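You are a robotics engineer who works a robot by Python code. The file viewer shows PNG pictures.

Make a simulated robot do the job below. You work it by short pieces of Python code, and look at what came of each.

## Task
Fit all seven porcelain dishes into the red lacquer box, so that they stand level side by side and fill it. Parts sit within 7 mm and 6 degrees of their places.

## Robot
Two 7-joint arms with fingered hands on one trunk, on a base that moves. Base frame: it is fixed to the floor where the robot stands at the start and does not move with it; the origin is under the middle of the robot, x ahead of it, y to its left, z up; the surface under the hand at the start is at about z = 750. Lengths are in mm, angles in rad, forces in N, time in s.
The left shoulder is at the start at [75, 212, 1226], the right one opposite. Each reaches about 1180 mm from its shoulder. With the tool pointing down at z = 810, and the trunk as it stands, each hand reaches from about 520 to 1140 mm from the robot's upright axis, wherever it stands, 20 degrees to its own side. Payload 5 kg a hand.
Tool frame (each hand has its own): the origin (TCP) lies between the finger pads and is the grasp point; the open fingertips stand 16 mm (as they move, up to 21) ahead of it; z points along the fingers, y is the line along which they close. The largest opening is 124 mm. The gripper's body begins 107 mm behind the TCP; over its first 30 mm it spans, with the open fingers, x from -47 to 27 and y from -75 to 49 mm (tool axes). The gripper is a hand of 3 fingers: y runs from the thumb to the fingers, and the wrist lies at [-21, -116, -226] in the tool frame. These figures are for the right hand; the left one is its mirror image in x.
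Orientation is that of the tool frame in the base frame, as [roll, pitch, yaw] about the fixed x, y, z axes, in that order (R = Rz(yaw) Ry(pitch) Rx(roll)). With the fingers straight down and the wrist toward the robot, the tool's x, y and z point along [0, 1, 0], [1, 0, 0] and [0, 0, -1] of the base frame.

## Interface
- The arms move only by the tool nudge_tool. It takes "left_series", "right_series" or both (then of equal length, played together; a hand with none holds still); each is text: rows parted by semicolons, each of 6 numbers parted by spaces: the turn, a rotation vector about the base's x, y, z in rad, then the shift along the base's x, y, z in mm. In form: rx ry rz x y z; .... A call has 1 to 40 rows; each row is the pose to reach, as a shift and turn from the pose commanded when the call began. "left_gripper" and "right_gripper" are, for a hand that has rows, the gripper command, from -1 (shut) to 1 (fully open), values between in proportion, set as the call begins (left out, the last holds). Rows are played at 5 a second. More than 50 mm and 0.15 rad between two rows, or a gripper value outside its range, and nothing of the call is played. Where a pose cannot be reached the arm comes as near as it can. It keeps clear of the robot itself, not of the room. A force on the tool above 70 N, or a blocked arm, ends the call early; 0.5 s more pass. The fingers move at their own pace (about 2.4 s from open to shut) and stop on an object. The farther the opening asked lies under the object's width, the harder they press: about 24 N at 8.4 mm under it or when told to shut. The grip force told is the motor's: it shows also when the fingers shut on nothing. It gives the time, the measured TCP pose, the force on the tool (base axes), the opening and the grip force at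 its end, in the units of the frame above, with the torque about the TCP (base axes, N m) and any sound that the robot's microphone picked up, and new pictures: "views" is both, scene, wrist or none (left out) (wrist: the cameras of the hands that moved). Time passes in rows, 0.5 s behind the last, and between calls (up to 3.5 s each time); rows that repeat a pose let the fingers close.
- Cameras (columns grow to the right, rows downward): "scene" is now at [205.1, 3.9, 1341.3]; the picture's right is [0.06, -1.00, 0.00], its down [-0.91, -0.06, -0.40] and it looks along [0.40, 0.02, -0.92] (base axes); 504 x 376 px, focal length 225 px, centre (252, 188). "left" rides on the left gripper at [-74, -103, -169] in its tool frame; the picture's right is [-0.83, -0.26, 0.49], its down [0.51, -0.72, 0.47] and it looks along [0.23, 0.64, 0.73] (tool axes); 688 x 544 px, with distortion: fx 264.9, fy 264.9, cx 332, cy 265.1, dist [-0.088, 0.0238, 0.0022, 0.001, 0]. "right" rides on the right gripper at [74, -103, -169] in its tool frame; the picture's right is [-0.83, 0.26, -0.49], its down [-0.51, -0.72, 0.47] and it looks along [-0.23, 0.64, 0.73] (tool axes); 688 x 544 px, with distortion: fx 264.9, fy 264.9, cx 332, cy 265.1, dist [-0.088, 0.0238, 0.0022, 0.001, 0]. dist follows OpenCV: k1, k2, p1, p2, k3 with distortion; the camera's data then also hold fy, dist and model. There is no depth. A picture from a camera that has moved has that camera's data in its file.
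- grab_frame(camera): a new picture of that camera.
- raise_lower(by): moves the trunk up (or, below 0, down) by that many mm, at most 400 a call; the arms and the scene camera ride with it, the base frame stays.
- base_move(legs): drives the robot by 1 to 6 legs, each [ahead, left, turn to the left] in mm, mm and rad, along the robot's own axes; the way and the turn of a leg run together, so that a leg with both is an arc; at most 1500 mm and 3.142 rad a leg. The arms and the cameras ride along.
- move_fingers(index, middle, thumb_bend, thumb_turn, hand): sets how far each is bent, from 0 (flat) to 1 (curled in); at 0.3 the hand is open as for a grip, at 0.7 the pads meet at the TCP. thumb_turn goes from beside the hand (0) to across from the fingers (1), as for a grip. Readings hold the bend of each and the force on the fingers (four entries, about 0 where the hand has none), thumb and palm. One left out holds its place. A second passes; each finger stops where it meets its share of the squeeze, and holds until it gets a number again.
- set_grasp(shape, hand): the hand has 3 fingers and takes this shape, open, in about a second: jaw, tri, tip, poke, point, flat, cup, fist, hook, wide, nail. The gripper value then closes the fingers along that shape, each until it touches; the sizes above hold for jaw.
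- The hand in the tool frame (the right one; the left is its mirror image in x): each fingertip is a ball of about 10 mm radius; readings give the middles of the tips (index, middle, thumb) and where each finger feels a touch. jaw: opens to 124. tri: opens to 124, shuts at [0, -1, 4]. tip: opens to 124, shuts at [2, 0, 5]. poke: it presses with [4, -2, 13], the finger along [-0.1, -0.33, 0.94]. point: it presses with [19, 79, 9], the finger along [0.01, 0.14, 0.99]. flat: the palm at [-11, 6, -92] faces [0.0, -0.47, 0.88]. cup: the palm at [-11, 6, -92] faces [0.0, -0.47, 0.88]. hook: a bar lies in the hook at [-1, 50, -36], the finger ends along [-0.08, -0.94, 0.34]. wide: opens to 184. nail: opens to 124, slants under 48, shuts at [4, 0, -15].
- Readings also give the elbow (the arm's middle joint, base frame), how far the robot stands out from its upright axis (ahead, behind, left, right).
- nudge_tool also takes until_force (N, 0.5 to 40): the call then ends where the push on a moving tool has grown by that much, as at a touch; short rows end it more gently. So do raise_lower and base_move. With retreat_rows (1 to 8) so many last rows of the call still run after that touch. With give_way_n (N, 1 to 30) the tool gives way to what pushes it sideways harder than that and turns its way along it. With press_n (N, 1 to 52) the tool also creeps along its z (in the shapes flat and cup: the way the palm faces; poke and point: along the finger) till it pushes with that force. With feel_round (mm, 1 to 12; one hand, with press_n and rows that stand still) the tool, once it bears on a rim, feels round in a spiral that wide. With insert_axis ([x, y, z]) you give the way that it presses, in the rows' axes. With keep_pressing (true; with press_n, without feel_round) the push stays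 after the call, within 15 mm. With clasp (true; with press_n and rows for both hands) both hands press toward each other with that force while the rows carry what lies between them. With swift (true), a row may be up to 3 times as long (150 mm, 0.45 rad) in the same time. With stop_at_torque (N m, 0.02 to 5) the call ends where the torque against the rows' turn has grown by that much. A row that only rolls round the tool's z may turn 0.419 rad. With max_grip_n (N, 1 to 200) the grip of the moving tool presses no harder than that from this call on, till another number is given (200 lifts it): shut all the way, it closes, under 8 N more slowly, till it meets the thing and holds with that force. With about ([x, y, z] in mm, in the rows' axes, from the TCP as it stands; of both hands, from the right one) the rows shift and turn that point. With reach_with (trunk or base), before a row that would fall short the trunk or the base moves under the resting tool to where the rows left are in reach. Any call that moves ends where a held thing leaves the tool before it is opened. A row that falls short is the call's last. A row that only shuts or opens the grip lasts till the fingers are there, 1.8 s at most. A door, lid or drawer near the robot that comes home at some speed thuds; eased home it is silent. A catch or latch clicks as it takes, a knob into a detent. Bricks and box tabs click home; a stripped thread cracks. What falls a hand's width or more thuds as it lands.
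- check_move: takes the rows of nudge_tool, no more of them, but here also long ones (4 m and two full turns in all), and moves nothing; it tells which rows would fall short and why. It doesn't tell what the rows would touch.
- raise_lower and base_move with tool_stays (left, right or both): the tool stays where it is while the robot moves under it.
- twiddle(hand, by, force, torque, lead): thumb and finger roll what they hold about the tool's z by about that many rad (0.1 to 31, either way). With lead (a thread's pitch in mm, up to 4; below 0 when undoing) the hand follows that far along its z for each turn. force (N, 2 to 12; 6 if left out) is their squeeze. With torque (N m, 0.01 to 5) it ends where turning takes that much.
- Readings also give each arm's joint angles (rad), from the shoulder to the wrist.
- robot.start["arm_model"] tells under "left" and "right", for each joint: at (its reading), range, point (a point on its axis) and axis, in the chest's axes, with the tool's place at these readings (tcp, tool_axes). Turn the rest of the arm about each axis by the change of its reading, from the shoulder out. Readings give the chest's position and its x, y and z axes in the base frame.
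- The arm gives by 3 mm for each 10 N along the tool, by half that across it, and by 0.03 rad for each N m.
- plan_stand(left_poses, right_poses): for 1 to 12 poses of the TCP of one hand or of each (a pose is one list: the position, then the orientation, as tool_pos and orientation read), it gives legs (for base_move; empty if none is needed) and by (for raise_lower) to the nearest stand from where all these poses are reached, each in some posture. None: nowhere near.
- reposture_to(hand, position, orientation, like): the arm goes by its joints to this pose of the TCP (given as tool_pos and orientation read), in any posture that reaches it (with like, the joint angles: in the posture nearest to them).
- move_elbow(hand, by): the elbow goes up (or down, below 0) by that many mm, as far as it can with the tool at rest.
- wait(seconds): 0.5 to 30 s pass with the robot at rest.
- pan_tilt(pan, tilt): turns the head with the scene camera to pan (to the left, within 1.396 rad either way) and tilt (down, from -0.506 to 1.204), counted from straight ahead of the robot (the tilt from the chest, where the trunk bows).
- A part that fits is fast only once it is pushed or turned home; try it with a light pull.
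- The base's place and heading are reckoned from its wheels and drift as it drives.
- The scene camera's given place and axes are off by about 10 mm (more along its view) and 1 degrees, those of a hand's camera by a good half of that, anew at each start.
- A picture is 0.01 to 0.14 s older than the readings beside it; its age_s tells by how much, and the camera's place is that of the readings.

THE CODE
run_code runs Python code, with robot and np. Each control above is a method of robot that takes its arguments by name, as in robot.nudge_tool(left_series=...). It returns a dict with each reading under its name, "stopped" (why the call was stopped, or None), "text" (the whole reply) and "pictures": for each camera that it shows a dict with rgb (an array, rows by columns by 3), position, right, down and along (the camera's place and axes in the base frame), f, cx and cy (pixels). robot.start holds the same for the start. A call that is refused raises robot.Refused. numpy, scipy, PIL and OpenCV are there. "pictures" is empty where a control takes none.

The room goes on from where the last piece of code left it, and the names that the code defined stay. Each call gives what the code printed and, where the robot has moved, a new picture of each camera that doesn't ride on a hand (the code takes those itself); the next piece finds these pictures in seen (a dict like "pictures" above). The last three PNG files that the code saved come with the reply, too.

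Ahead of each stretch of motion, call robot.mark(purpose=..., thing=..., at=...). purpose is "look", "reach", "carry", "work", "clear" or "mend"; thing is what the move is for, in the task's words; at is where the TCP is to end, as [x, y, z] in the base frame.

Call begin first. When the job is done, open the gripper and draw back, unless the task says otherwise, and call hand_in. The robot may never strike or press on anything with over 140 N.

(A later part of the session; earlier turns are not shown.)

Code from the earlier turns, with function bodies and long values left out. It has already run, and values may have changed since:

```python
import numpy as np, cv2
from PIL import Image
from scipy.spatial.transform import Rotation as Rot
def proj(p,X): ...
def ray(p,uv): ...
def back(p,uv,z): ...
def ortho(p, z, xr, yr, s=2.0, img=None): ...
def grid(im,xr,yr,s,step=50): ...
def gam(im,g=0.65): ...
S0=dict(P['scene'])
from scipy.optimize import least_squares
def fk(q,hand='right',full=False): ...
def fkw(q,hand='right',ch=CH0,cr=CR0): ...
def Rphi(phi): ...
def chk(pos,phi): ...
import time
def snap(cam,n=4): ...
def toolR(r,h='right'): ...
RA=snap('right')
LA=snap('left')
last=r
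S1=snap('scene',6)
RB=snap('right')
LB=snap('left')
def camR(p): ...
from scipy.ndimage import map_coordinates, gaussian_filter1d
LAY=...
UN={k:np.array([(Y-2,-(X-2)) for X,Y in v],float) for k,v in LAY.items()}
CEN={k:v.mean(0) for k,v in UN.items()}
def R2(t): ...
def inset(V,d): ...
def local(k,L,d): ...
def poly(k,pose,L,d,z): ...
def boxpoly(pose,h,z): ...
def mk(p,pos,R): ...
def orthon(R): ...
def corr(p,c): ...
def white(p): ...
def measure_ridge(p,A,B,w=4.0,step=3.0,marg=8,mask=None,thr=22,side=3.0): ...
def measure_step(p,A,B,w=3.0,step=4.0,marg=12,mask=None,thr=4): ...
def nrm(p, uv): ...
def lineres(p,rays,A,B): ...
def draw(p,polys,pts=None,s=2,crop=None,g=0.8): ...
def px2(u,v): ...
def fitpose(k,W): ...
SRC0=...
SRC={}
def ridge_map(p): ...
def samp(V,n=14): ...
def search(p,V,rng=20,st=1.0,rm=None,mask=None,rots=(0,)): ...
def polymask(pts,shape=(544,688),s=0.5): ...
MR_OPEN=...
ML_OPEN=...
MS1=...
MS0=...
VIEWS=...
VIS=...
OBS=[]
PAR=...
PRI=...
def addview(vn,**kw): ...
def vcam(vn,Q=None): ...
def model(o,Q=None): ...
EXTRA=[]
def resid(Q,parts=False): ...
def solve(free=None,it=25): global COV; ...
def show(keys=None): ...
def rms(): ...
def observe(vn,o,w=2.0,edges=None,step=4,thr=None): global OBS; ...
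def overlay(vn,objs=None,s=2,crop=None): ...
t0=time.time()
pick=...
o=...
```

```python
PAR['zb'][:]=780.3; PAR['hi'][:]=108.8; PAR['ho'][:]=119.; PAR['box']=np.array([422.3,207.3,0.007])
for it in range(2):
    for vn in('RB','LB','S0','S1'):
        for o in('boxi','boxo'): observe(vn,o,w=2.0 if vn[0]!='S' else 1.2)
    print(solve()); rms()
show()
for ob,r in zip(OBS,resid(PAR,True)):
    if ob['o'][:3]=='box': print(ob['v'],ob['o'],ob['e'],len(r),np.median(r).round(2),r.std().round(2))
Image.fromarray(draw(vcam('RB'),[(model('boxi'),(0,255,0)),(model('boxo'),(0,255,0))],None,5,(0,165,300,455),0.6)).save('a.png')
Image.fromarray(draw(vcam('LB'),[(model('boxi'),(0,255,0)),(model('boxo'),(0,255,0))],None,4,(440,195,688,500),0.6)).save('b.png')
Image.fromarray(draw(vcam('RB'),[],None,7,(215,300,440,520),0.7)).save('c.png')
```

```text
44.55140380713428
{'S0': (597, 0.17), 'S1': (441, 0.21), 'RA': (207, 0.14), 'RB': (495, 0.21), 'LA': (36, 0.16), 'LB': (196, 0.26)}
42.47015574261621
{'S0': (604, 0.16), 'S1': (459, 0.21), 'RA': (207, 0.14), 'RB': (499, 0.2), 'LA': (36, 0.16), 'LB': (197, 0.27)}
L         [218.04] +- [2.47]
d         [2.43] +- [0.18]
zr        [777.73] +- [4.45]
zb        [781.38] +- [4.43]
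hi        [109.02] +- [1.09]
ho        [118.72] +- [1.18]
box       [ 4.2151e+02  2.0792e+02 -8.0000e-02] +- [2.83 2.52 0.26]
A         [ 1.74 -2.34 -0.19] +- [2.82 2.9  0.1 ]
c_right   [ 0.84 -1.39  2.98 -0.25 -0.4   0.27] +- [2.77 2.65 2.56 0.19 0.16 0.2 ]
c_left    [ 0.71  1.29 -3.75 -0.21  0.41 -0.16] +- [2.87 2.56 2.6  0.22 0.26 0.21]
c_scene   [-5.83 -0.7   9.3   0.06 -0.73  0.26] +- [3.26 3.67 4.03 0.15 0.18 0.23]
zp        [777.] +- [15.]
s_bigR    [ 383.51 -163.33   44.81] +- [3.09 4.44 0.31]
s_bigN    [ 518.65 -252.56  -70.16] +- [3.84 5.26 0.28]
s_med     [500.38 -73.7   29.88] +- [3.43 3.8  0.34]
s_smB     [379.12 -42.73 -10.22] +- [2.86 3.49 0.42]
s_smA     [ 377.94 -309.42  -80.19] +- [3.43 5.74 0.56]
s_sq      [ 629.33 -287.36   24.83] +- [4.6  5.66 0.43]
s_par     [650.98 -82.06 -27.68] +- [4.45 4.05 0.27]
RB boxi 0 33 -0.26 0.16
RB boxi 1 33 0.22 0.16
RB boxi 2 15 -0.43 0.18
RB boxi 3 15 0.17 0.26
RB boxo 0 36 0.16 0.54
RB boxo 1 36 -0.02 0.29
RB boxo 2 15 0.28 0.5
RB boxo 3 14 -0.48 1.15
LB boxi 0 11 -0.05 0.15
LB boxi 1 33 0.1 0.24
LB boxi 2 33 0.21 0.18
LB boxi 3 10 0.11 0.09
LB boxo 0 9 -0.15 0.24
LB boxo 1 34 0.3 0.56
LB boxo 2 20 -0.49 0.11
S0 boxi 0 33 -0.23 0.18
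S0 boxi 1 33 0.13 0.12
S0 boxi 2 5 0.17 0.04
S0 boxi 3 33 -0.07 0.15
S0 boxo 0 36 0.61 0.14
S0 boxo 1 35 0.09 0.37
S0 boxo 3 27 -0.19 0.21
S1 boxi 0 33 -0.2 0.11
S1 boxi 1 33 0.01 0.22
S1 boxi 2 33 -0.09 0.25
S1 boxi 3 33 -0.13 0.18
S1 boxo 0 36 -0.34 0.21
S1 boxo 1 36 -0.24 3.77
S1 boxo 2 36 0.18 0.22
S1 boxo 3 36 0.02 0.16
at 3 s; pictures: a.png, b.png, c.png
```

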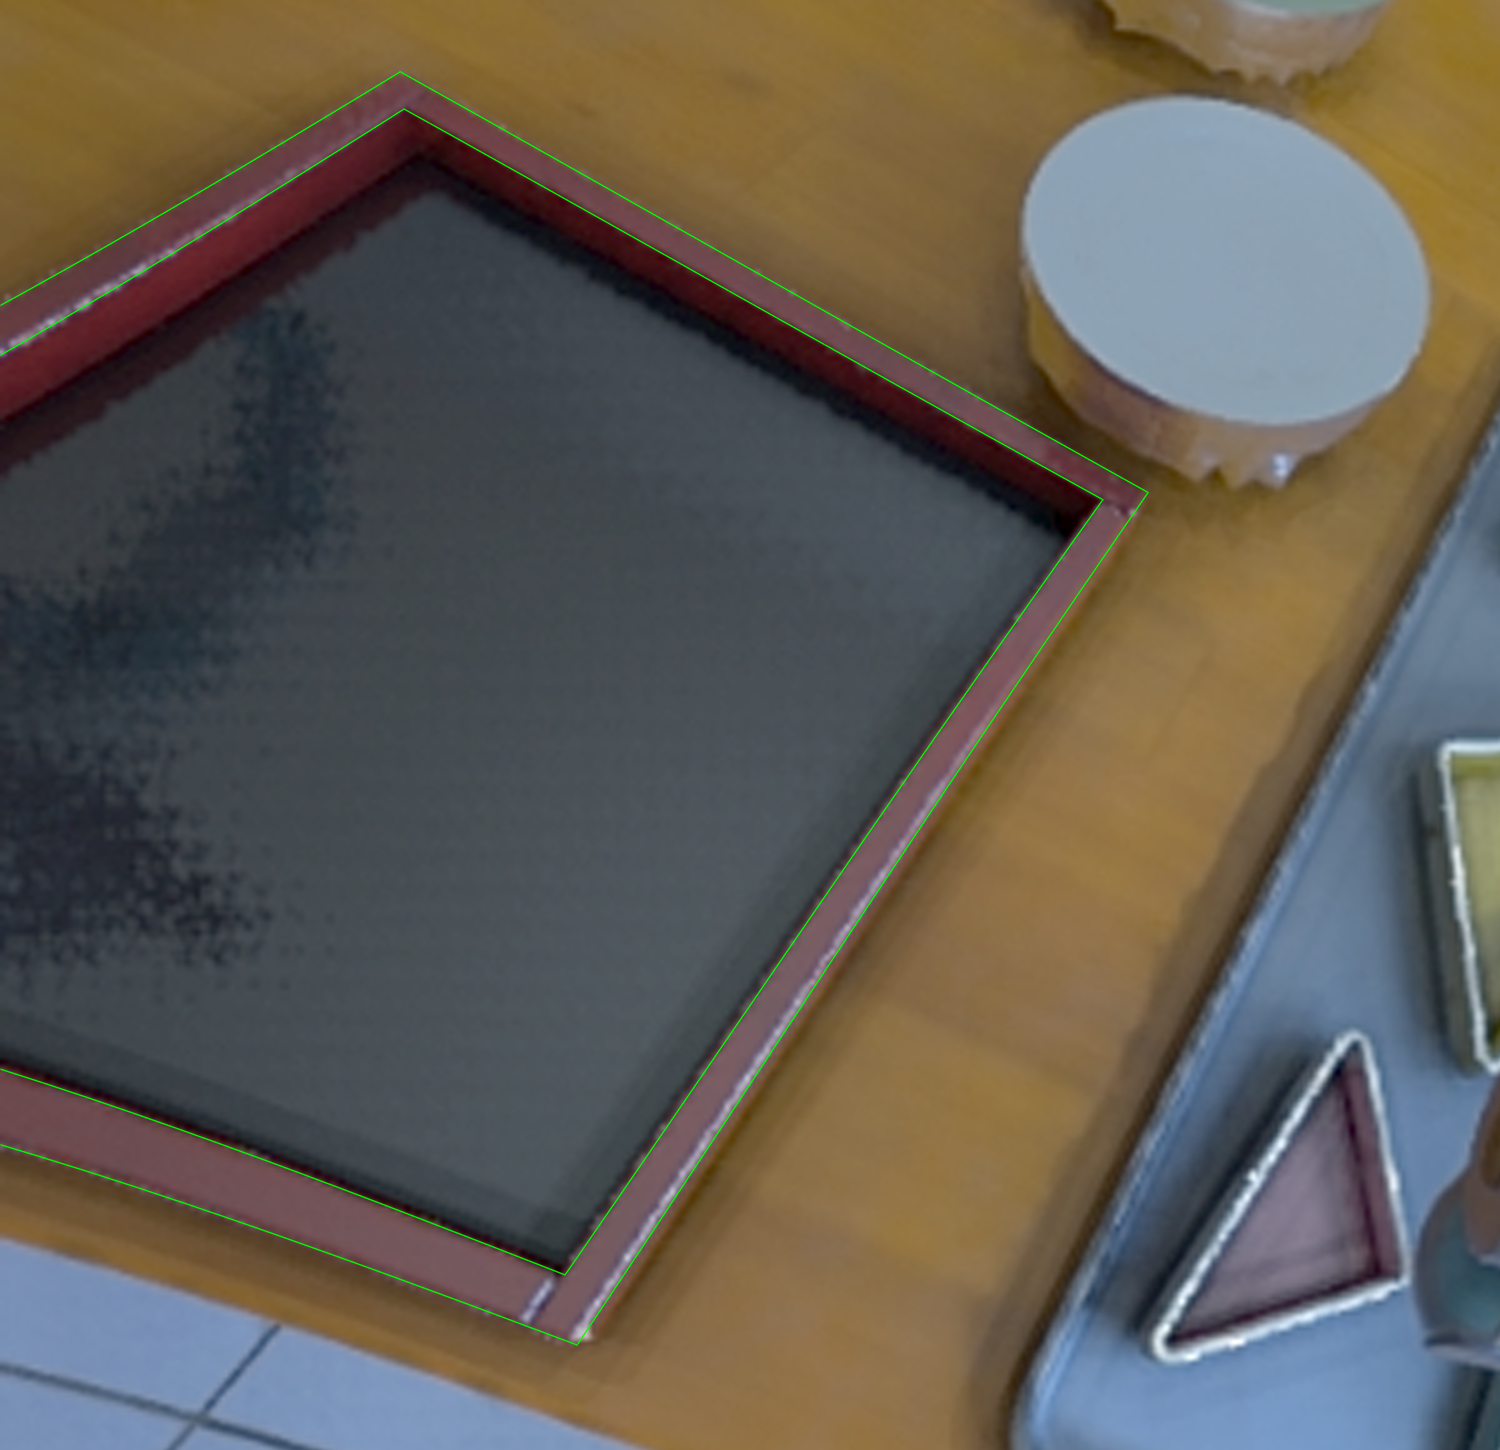

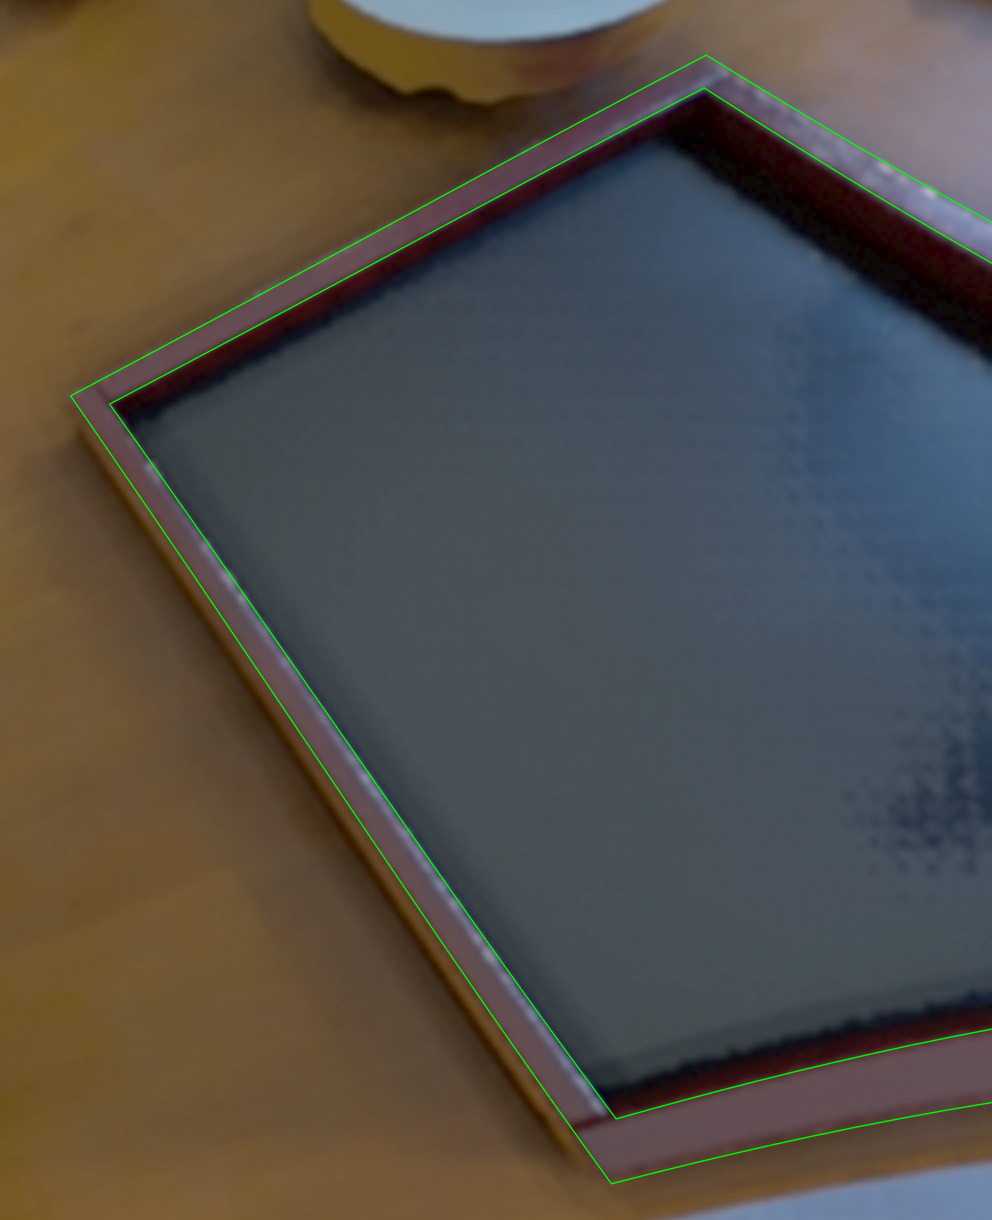

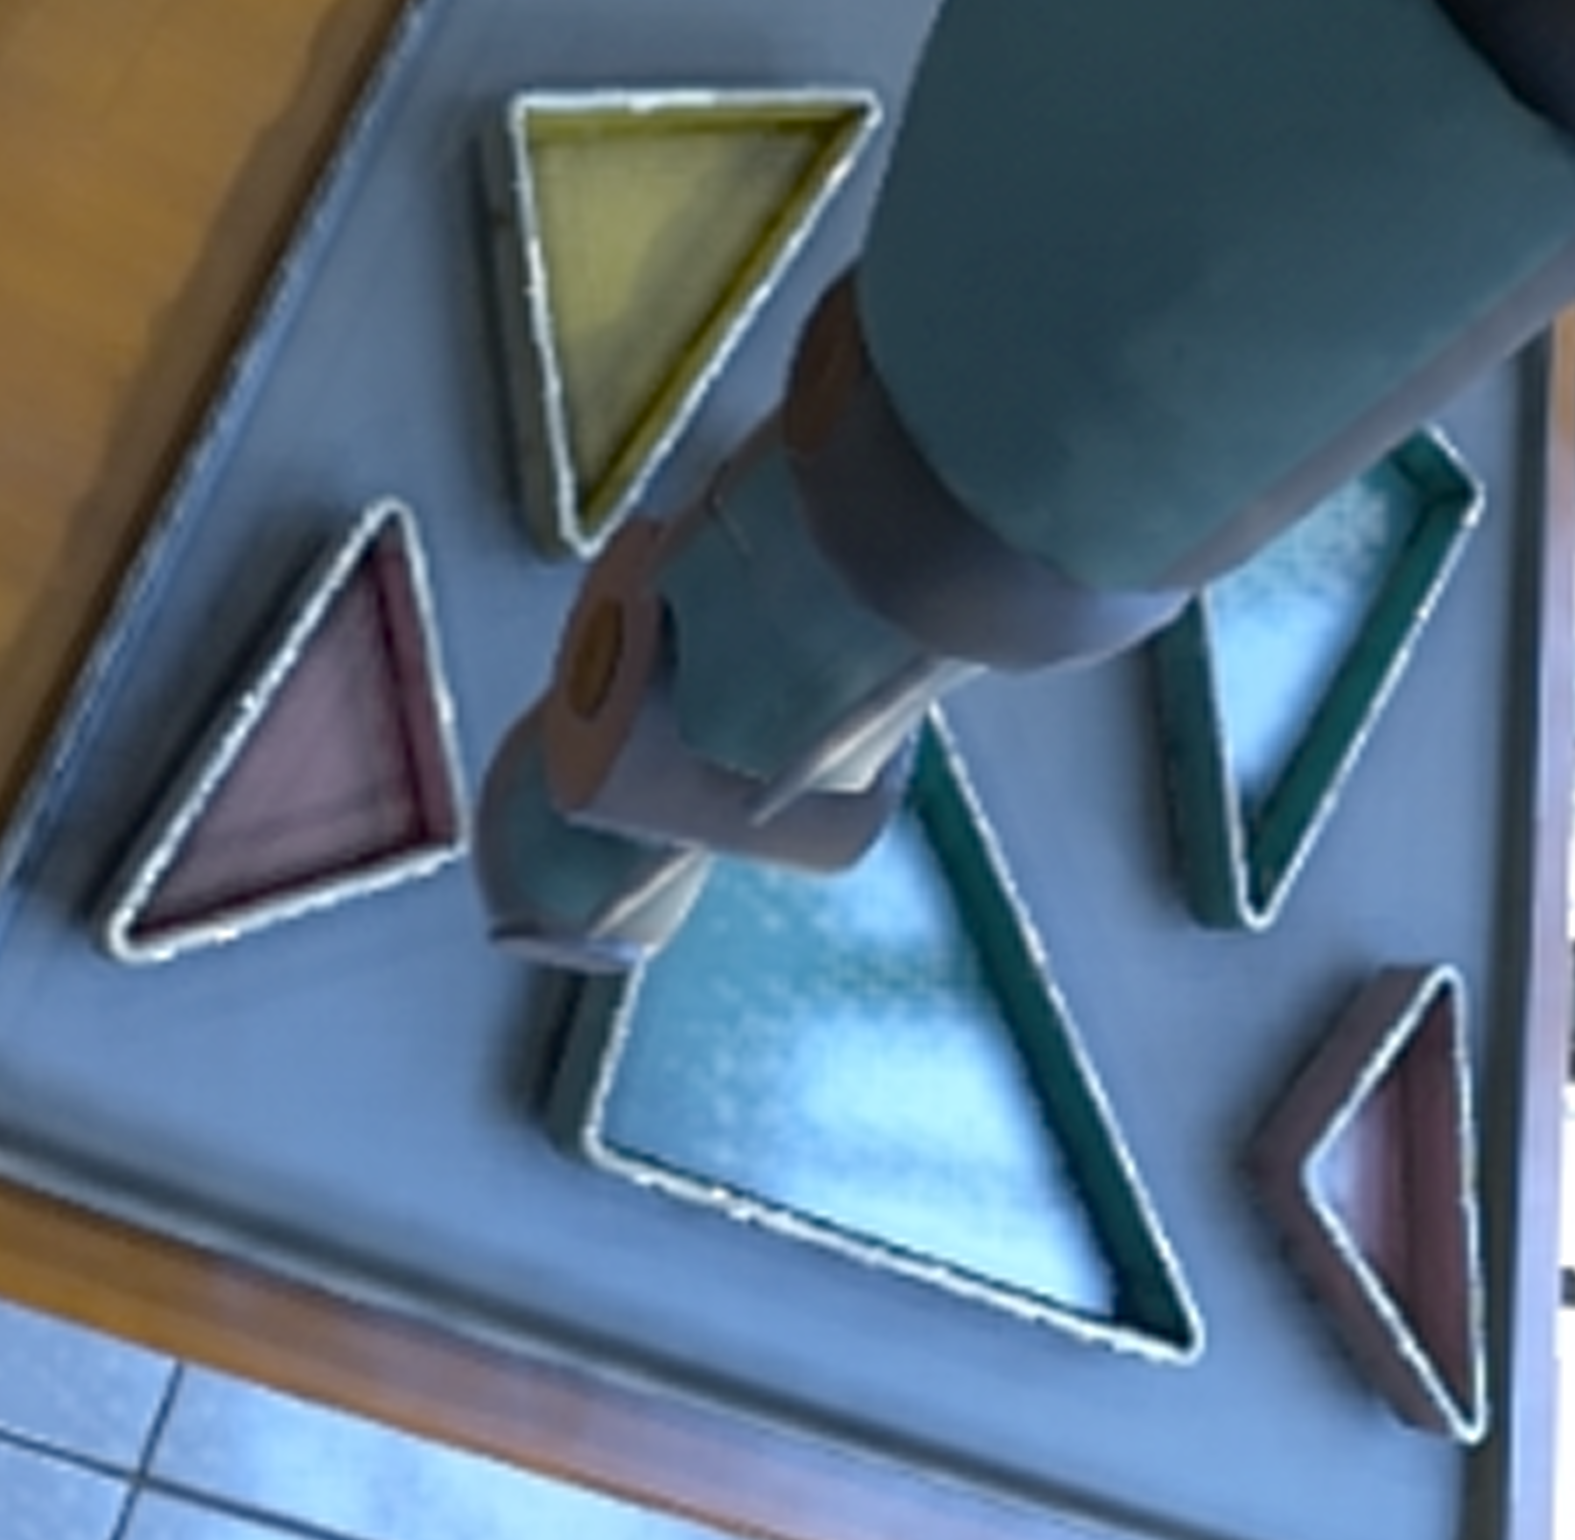

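```python
def zof(p,xy,uv):
    zs=np.arange(735,800,0.1); U=proj(p,np.c_[np.tile(xy,(len(zs),1)),zs]); e=np.linalg.norm(U-uv,axis=1); i=e.argmin(); return round(zs[i],1),round(e[i],2)
def unz(u,v,s,o): return (np.array([u,v])+0.5)/s-0.5+o
p=vcam('RB')
print('box floor',zof(p,model('boxi')[2,:2],unz(425,153,5,(0,165))))
# vertical colour profiles down a wall
def wallprof(p,A,B,z0,z1,t=(0.3,0.7)):
    zs=np.arange(z0,z1,-1.0); out=[]
    for z in zs:
        X=np.linspace(A+(B-A)*t[0],A+(B-A)*t[1],30); X[:,2]=z; uv=proj(p,X)
        out.append([map_coordinates(p['rgb'][...,c].astype(float),[uv[:,1],uv[:,0]],order=1).mean() for c in range(3)])
    return zs,np.array(out)
def pp(name,zs,pr): print(name,' '.join(f"{z:.0f}:{int(c[0])},{int(c[1])},{int(c[2])}" for z,c in zip(zs[::2],pr[::2])))
V=model('boxi'); pp('box left wall',*wallprof(p,V[2],V[3],784,744,(0.1,0.4)))
V=poly('bigR',PAR['s_bigR'],PAR['L'][0],4.0,777); pp('bigR hyp inner',*wallprof(p,V[0],V[1],782,744,(0.55,0.75))); print(V)
V=poly('bigN',PAR['s_bigN'],PAR['L'][0],1.0,777); pp('bigN hyp outer',*wallprof(p,V[0],V[1],782,744,(0.75,0.9))); print(V)
V=poly('smA',PAR['s_smA'],PAR['L'][0],1.0,777); pp('smA outer',*wallprof(p,V[1],V[2],782,744)); pp('smA outer',*wallprof(p,V[2],V[0],782,744))
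print('tips',proj(p,np.array(last['right_tool_pos'])+np.array(last['right_fingertips'])@toolR(last).T)*2)
Rt=toolR(last); tp=np.array(last['right_tool_pos'])
im=draw(p,[],None,5,(260,190,460,460),0.6)
for t in last['right_fingertips']:
    X=tp+Rt@np.array(t); uv=proj(p,X); rr=10/np.linalg.norm(X-p['position'])*p['f']
    d=(X-p['position']); d/=np.linalg.norm(d); a=np.cross(d,[0,0,1]); a/=np.linalg.norm(a); b=np.cross(d,a)
    C=X+10*(np.cos(np.linspace(0,6.3,40))[:,None]*a+np.sin(np.linspace(0,6.3,40))[:,None]*b)
    cv2.polylines(im,[np.round(((proj(p,C)+0.5-[260,190])*5-0.5)).astype(np.int32)],True,(0,255,0),1,cv2.LINE_AA)
Image.fromarray(im).save('a.png')
Image.fromarray(draw(vcam('S1'),[],None,9,(360,0,470,110),0.7)).save('b.png')
```

```text
box floor (np.float64(762.0), np.float64(1.26))
box left wall 784:63,37,47 782:74,45,58 780:53,15,24 778:52,9,14 776:52,9,12 774:49,8,11 772:46,7,10 770:42,7,9 768:38,6,9 766:33,6,9 764:23,4,6 762:11,0,2 760:7,2,3 758:8,3,4 756:9,3,5 754:11,4,6 752:12,4,7 750:12,6,8 748:14,10,12 746:17,16,19
bigR hyp inner 782:90,115,144 780:95,120,144 778:65,90,108 776:39,64,79 774:32,58,72 772:33,60,74 770:35,63,77 768:38,65,80 766:39,64,80 764:41,64,81 762:44,66,83 760:47,68,86 758:50,70,89 756:54,74,93 754:58,78,97 752:60,79,98 750:61,81,100 748:62,81,99 746:64,82,99
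[[ 335.81725881 -256.30811005  777.        ]
 [ 476.79650198 -116.24621247  777.        ]
 [ 336.27593161 -115.78753968  777.        ]]
bigN hyp outer 782:87,130,168 780:113,150,184 778:78,108,134 776:26,51,68 774:10,33,44 772:10,32,40 770:10,31,38 768:9,28,35 766:8,26,32 764:8,24,30 762:9,22,28 760:10,21,27 758:8,18,24 756:10,18,24 754:15,23,30 752:19,28,36 750:21,32,42 748:25,37,51 746:30,45,62
[[ 606.93731909 -183.1433587   777.        ]
 [ 406.37412854 -255.48939969  777.        ]
 [ 542.82874432 -319.59797447  777.        ]]
smA outer 782:104,123,142 780:163,186,205 778:114,134,153 776:53,65,81 774:36,40,53 772:38,37,49 770:39,37,47 768:37,35,46 766:35,34,44 764:32,33,42 762:31,32,41 760:28,31,39 758:20,24,33 756:16,22,31 754:19,26,36 752:23,32,45 750:26,38,53 748:29,42,61 746:32,47,69
smA outer 782:120,139,158 780:160,182,202 778:108,126,145 776:54,65,81 774:39,42,55 772:41,39,51 770:42,39,49 768:40,37,47 766:37,34,44 764:33,33,42 762:30,31,41 760:26,30,40 758:23,29,40 756:20,29,42 754:22,32,47 752:26,38,55 750:30,43,64 748:33,48,72 746:36,54,80
tips [[696.94944257 503.78561636]
 [739.03511506 530.60323653]
 [621.09950434 842.22134575]]
at 3 s; pictures: a.png, b.png
```

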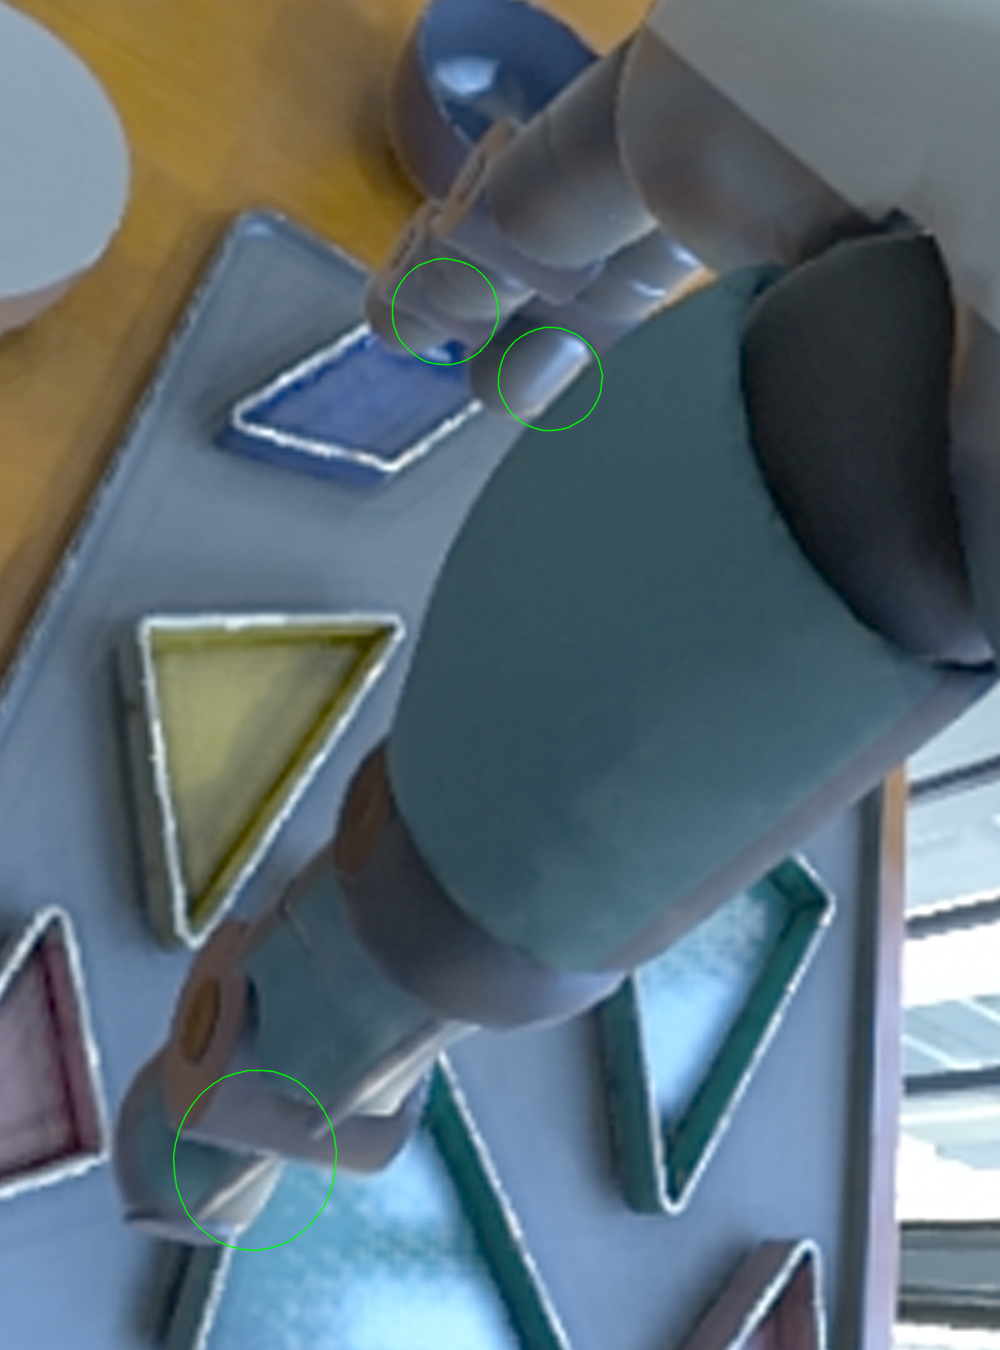

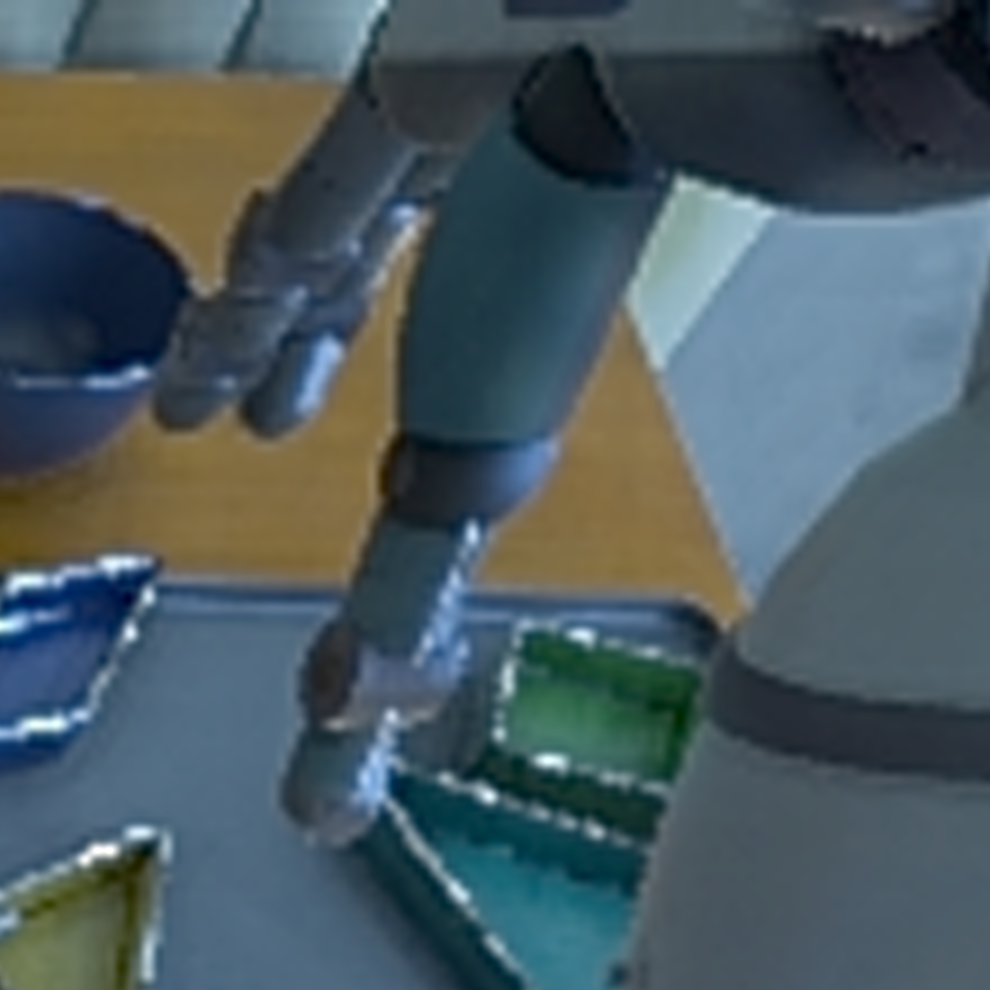

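```python
CMD={'p':np.array(last['right_tool_pos'],float),'R':Rphi(np.degrees(last['right_orientation'][2])-90)}
def gval(w): return float(np.clip(w/62-1,-1,1))
def bez(P,t):
    P=[np.array(p,float)[None]*np.ones((len(t),1)) for p in P]
    while len(P)>1: P=[a*(1-t[:,None])+b*t[:,None] for a,b in zip(P[:-1],P[1:])]
    return P[0]
def plan(ctrl,R1,vmax=42.,wmax=0.135,rwin=(0,1),nmin=3,p0=None,R0_=None):
    # Bezier from the commanded pose through ctrl, eased at both ends
    p0=CMD['p'] if p0 is None else p0; Ra=CMD['R'] if R0_ is None else R0_
    t=np.linspace(0,1,400); C=bez([p0]+list(ctrl),t); s=np.r_[0,np.cumsum(np.linalg.norm(np.diff(C,axis=0),axis=1))]
    rv=Rot.from_matrix(R1@Ra.T).as_rotvec(); fr=s/s[-1] if s[-1]>1e-6 else t
    f=np.clip((fr-rwin[0])/(rwin[1]-rwin[0]),0,1)
    if rwin!=(0,1): f=gaussian_filter1d(f,12,mode='nearest'); f=(f-f[0])/(f[-1]-f[0])
    cost=np.r_[0,np.cumsum(np.maximum(np.diff(s)/vmax,np.diff(f)*np.linalg.norm(rv)/wmax)+1e-9)]
    n=max(nmin,int(np.ceil(cost[-1]*1.33))); u=np.arange(1,n+1)/n; a=0.25; vm=1/(1-a)
    e=np.where(u<a,vm*u*u/(2*a),np.where(u>1-a,1-vm*(1-u)**2/(2*a),vm*(u-a/2)))
    out=[]
    for c in e*cost[-1]:
        pos=np.array([np.interp(c,cost,C[:,j]) for j in range(3)]); out.append((pos,Rot.from_rotvec(rv*np.interp(c,cost,f)).as_matrix()@Ra))
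    return out
def rows(poses):
    return '; '.join(' '.join(f'{v:.4f}' for v in Rot.from_matrix(R@CMD['R'].T).as_rotvec())+' '+' '.join(f'{v:.2f}' for v in p-CMD['p']) for p,R in poses)
def brief(r):
    Rm=toolR(r); e=Rot.from_matrix(Rm@CMD['R'].T).as_rotvec()
    print('t',r['t'],'stop',r['stopped'],'pos',r['right_tool_pos'],'cmd',CMD['p'].round(1),'rot err',np.degrees(e).round(2),'F',r['right_force'],'M',r['right_moment'])
    print('  w',r['right_gripper_width'],'gf',r['right_gripper_force'],'ff',r['right_finger forces'],'tips',r['right_fingertips'],'elbow',r['right_elbow'],'q',r['right_joint angles'])
    known=set(robot.start.keys())
    ex=[l for l in r['text'].split('\n') if l.split(':')[0] not in known]
    if ex: print('  ',ex)
def run(poses,grip=None,check=True,**kw):
    global last
    s=rows(poses)
    if check:
        c=robot.check_move(right_series=s)['text']
        if 'every row is in reach' not in c: print('NOT RUN',c); return None
    if grip is not None: kw['right_gripper']=gval(grip)
    r=robot.nudge_tool(right_series=s,**kw); last=r
    if r['stopped'] is None: CMD['p'],CMD['R']=poses[-1][0].copy(),poses[-1][1].copy()
    else: CMD['p'],CMD['R']=np.array(r['right_tool_pos'],float),toolR(r)
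    brief(r); return r
def wallgrasp(k,pose,e,s,thumb_in=True):
    V=poly(k,pose,PAR['L'][0],PAR['d'][0],0)[:,:2]; A,B=V[e],V[(e+1)%len(V)]; t=(B-A)/np.linalg.norm(B-A); n=np.array([t[1],-t[0]])
    c=A+t*((pose[:2]-A)@t+s); y=n if thumb_in else -n
    return c,np.degrees(np.arctan2(y[1],y[0]))
c,ph=wallgrasp('bigR',PAR['s_bigR'],1,-10); print(c,ph)
tgt=np.r_[c,825]
robot.mark(purpose='reach',thing='near big triangular dish',at=[float(c[0]),float(c[1]),778])
r=run(plan([tgt+[0,0,70],tgt],Rphi(ph)),grip=18)
R1=snap('right'); L1=snap('left'); Sx=snap('scene'); rR1=last
Image.fromarray(gam(R1['rgb'],0.7)).resize((1376,1088),Image.LANCZOS).save('r.png')
Image.fromarray(draw(Sx,[],None,8,(330,20,490,170),0.7)).save('b.png')
```

```text
[ 393.67347118 -114.40601435] 89.81298167363134
t 7.1 stop None pos [394.6, -115.4, 823.7] cmd [ 393.7 -114.4  825. ] rot err [ 0.09  0.23 -0.25] F [-1.1, 0.5, 0.2] M [-0.01, 0.0, -0.02]
  w 16.3 gf 0.0 ff [0.1, 0.1, 0.0, 0.0, 0.2, 0.0] tips [[7.5, 18.9, 5.5], [-15.6, 18.4, 5.0], [0.4, -20.0, 4.3]] elbow [-2.3, -285.5, 919.5] q [0.925, 0.75, -0.187, 1.637, 1.464, -1.735, -1.201]
   ["right joints allow a turn about the tool's z of: [3.84, -2.094]"]
at 7 s; pictures: scene, r.png, b.png
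```

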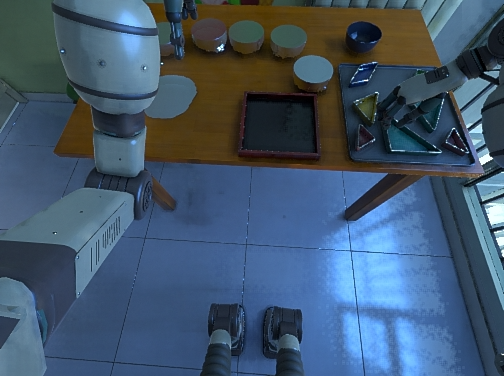

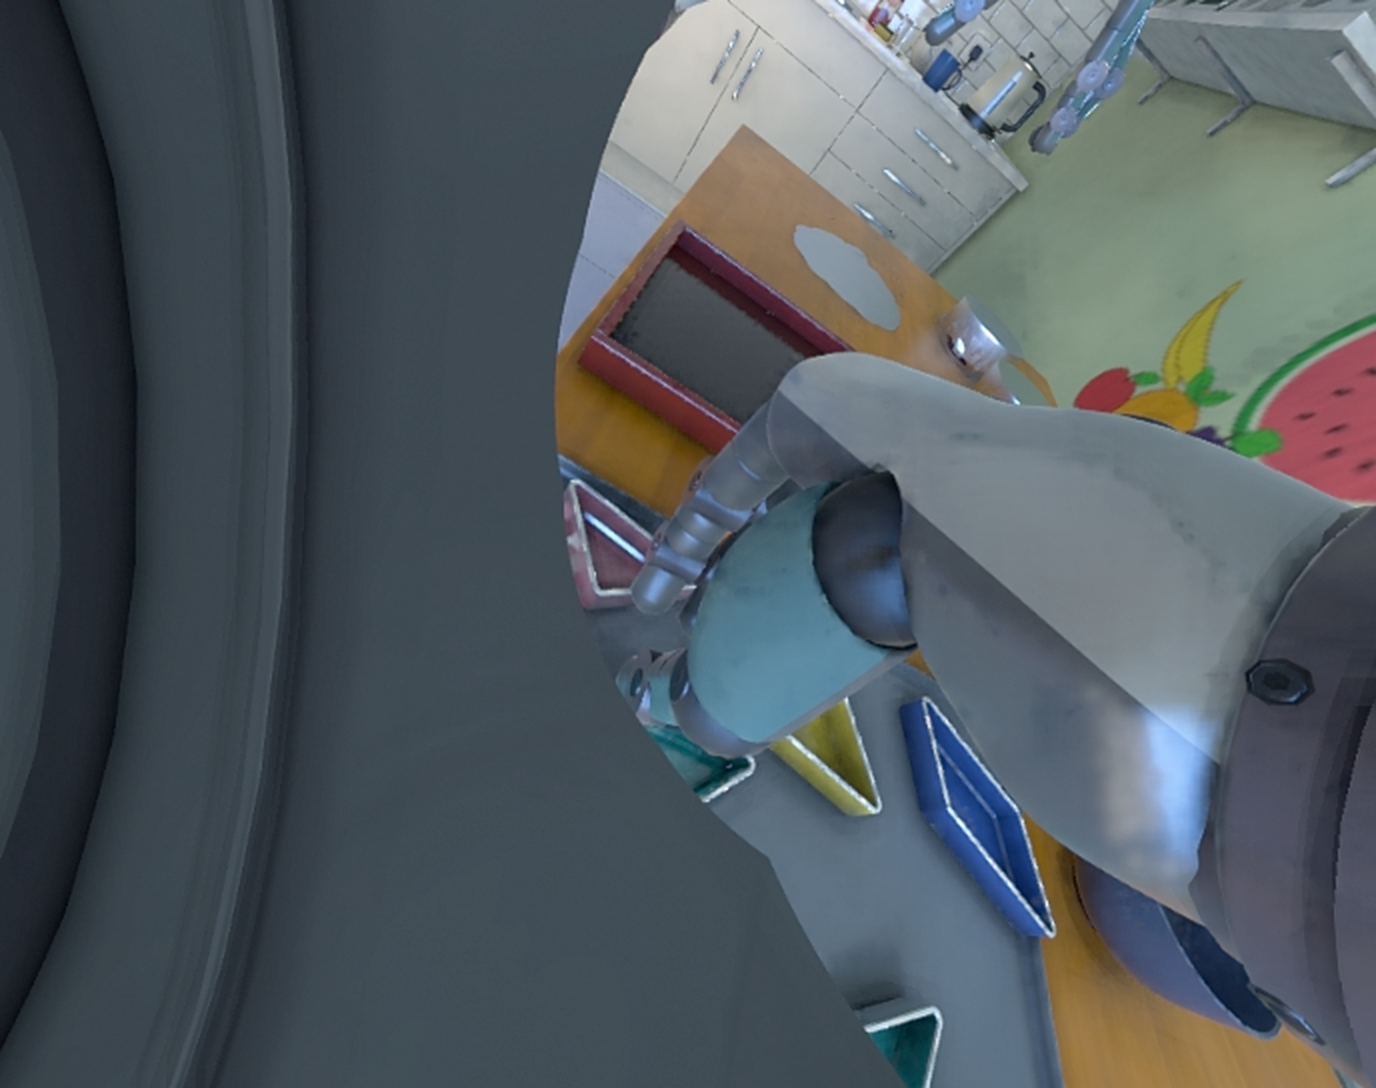

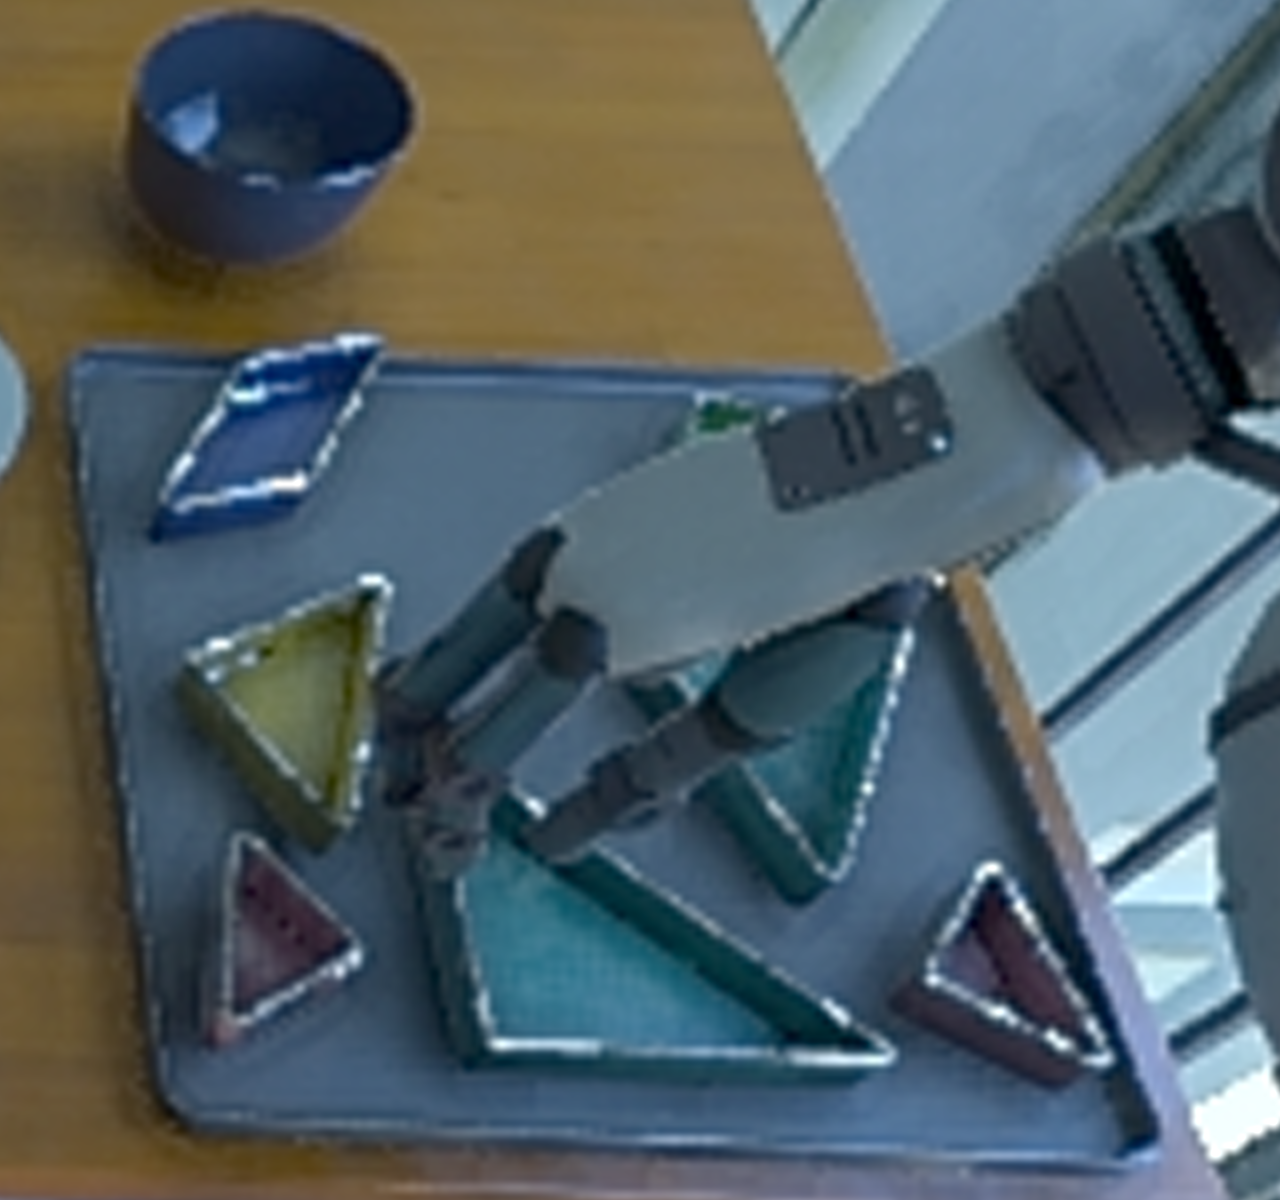

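```python
CAMT=np.array([74.,-103,-169]); CAMR=orthon(np.mean([toolR(r_).T@camR(p) for p,r_ in [(RA,robot.start),(R1,rR1)]],0))
offs=[toolR(r_).T@(p['position']-r_['right_tool_pos']) for p,r_ in [(RA,robot.start),(R1,rR1)]]; print(offs)
HAND=[(625,595),(650,530),(700,450),(790,350),(870,340),(1376,480),(1376,1088),(1330,1088),(1020,820),(915,670),(770,765),(700,765),(630,730),(605,670),(670,630),(640,620)]
MR_SHUT=polymask(HAND)
m=MR_SHUT|polymask([(0,0),(690,0),(625,110),(575,330),(570,500),(600,640),(720,800),(790,860),(930,1088),(0,1088)])
addview('R1',p=R1,cam='right',mask=m)
p=vcam('R1'); rm=ridge_map(p)
for k in ['smB','par','med','bigN','bigR']:
    sc,D,a,V=search(p,model(k),10,1.0,rm,m); print(k,round(sc,1),D)
for w in (5,3,2):
    for k in ['smB','par','med','bigN','bigR']: observe('R1',k,w=w,step=3)
    if w<5:
        for o in('boxi','boxo'): observe('R1',o,w=min(w,1.5))
    print(solve()); rms()
show(); show(['v_R1','v_RB'])
overlay('R1',s=4,crop=(260,90,560,544)).save('a.png')
```

```text
[array([  74.65292271, -103.98447347, -168.21313982]), array([  74.59577342, -102.69539833, -168.86673962])]
smB 22.3 [ -7. -10.   0.]
par 38.6 [-10. -10.   0.]
med 14.6 [-10. -10.   0.]
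bigN 6.6 [-9. -9.  0.]
bigR 3.0 [5. 3. 0.]
140.02190658487302
{'S0': (604, 0.21), 'S1': (459, 0.24), 'RA': (207, 0.14), 'RB': (499, 0.25), 'LA': (36, 0.16), 'LB': (197, 0.28), 'R1': (52, 2.53)}
104.14352378510216
{'S0': (604, 0.21), 'S1': (459, 0.24), 'RA': (207, 0.16), 'RB': (499, 0.25), 'LA': (36, 0.16), 'LB': (197, 0.28), 'R1': (100, 0.39)}
93.1412200177375
{'S0': (604, 0.21), 'S1': (459, 0.23), 'RA': (207, 0.16), 'RB': (499, 0.25), 'LA': (36, 0.16), 'LB': (197, 0.29), 'R1': (112, 0.43)}
L         [221.75] +- [1.4]
d         [2.61] +- [0.18]
zr        [772.73] +- [2.93]
zb        [776.27] +- [2.85]
hi        [110.25] +- [0.48]
ho        [120.05] +- [0.53]
box       [ 4.2100e+02  2.1357e+02 -9.0000e-02] +- [1.27 1.42 0.23]
A         [ 5.12 -4.67 -0.22] +- [1.58 1.78 0.1 ]
c_right   [-2.51 -4.02  1.49 -0.5  -0.46  0.07] +- [1.46 1.5  1.9  0.14 0.13 0.17]
c_left    [-4.16  6.43 -3.06 -0.15  0.28 -0.17] +- [2.37 2.11 2.38 0.21 0.23 0.2 ]
c_scene   [-11.87   1.86   4.48  -0.14  -0.74   0.16] +- [2.86 2.67 2.9  0.14 0.17 0.21]
zp        [777.] +- [15.]
s_bigR    [ 383.28 -162.95   44.52] +- [0.76 0.76 0.29]
s_bigN    [ 519.14 -252.59  -69.85] +- [1.08 0.97 0.26]
s_med     [500.92 -71.37  30.07] +- [0.82 0.7  0.31]
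s_smB     [378.43 -40.26 -10.12] +- [0.73 0.72 0.41]
s_smA     [ 377.57 -311.06  -79.92] +- [1.18 1.16 0.55]
s_sq      [ 631.56 -287.6    24.93] +- [1.39 1.27 0.42]
s_par     [653.38 -79.56 -27.68] +- [1.23 1.05 0.24]
v_R1      [ 0.22 -0.27 -0.64 -0.04  0.01 -0.05] +- [0.49 0.49 0.47 0.06 0.06 0.06]
v_RB      [-0.27  0.14  0.3   0.01 -0.05  0.05] +- [0.46 0.45 0.43 0.06 0.06 0.06]
at 7 s; pictures: a.png
```

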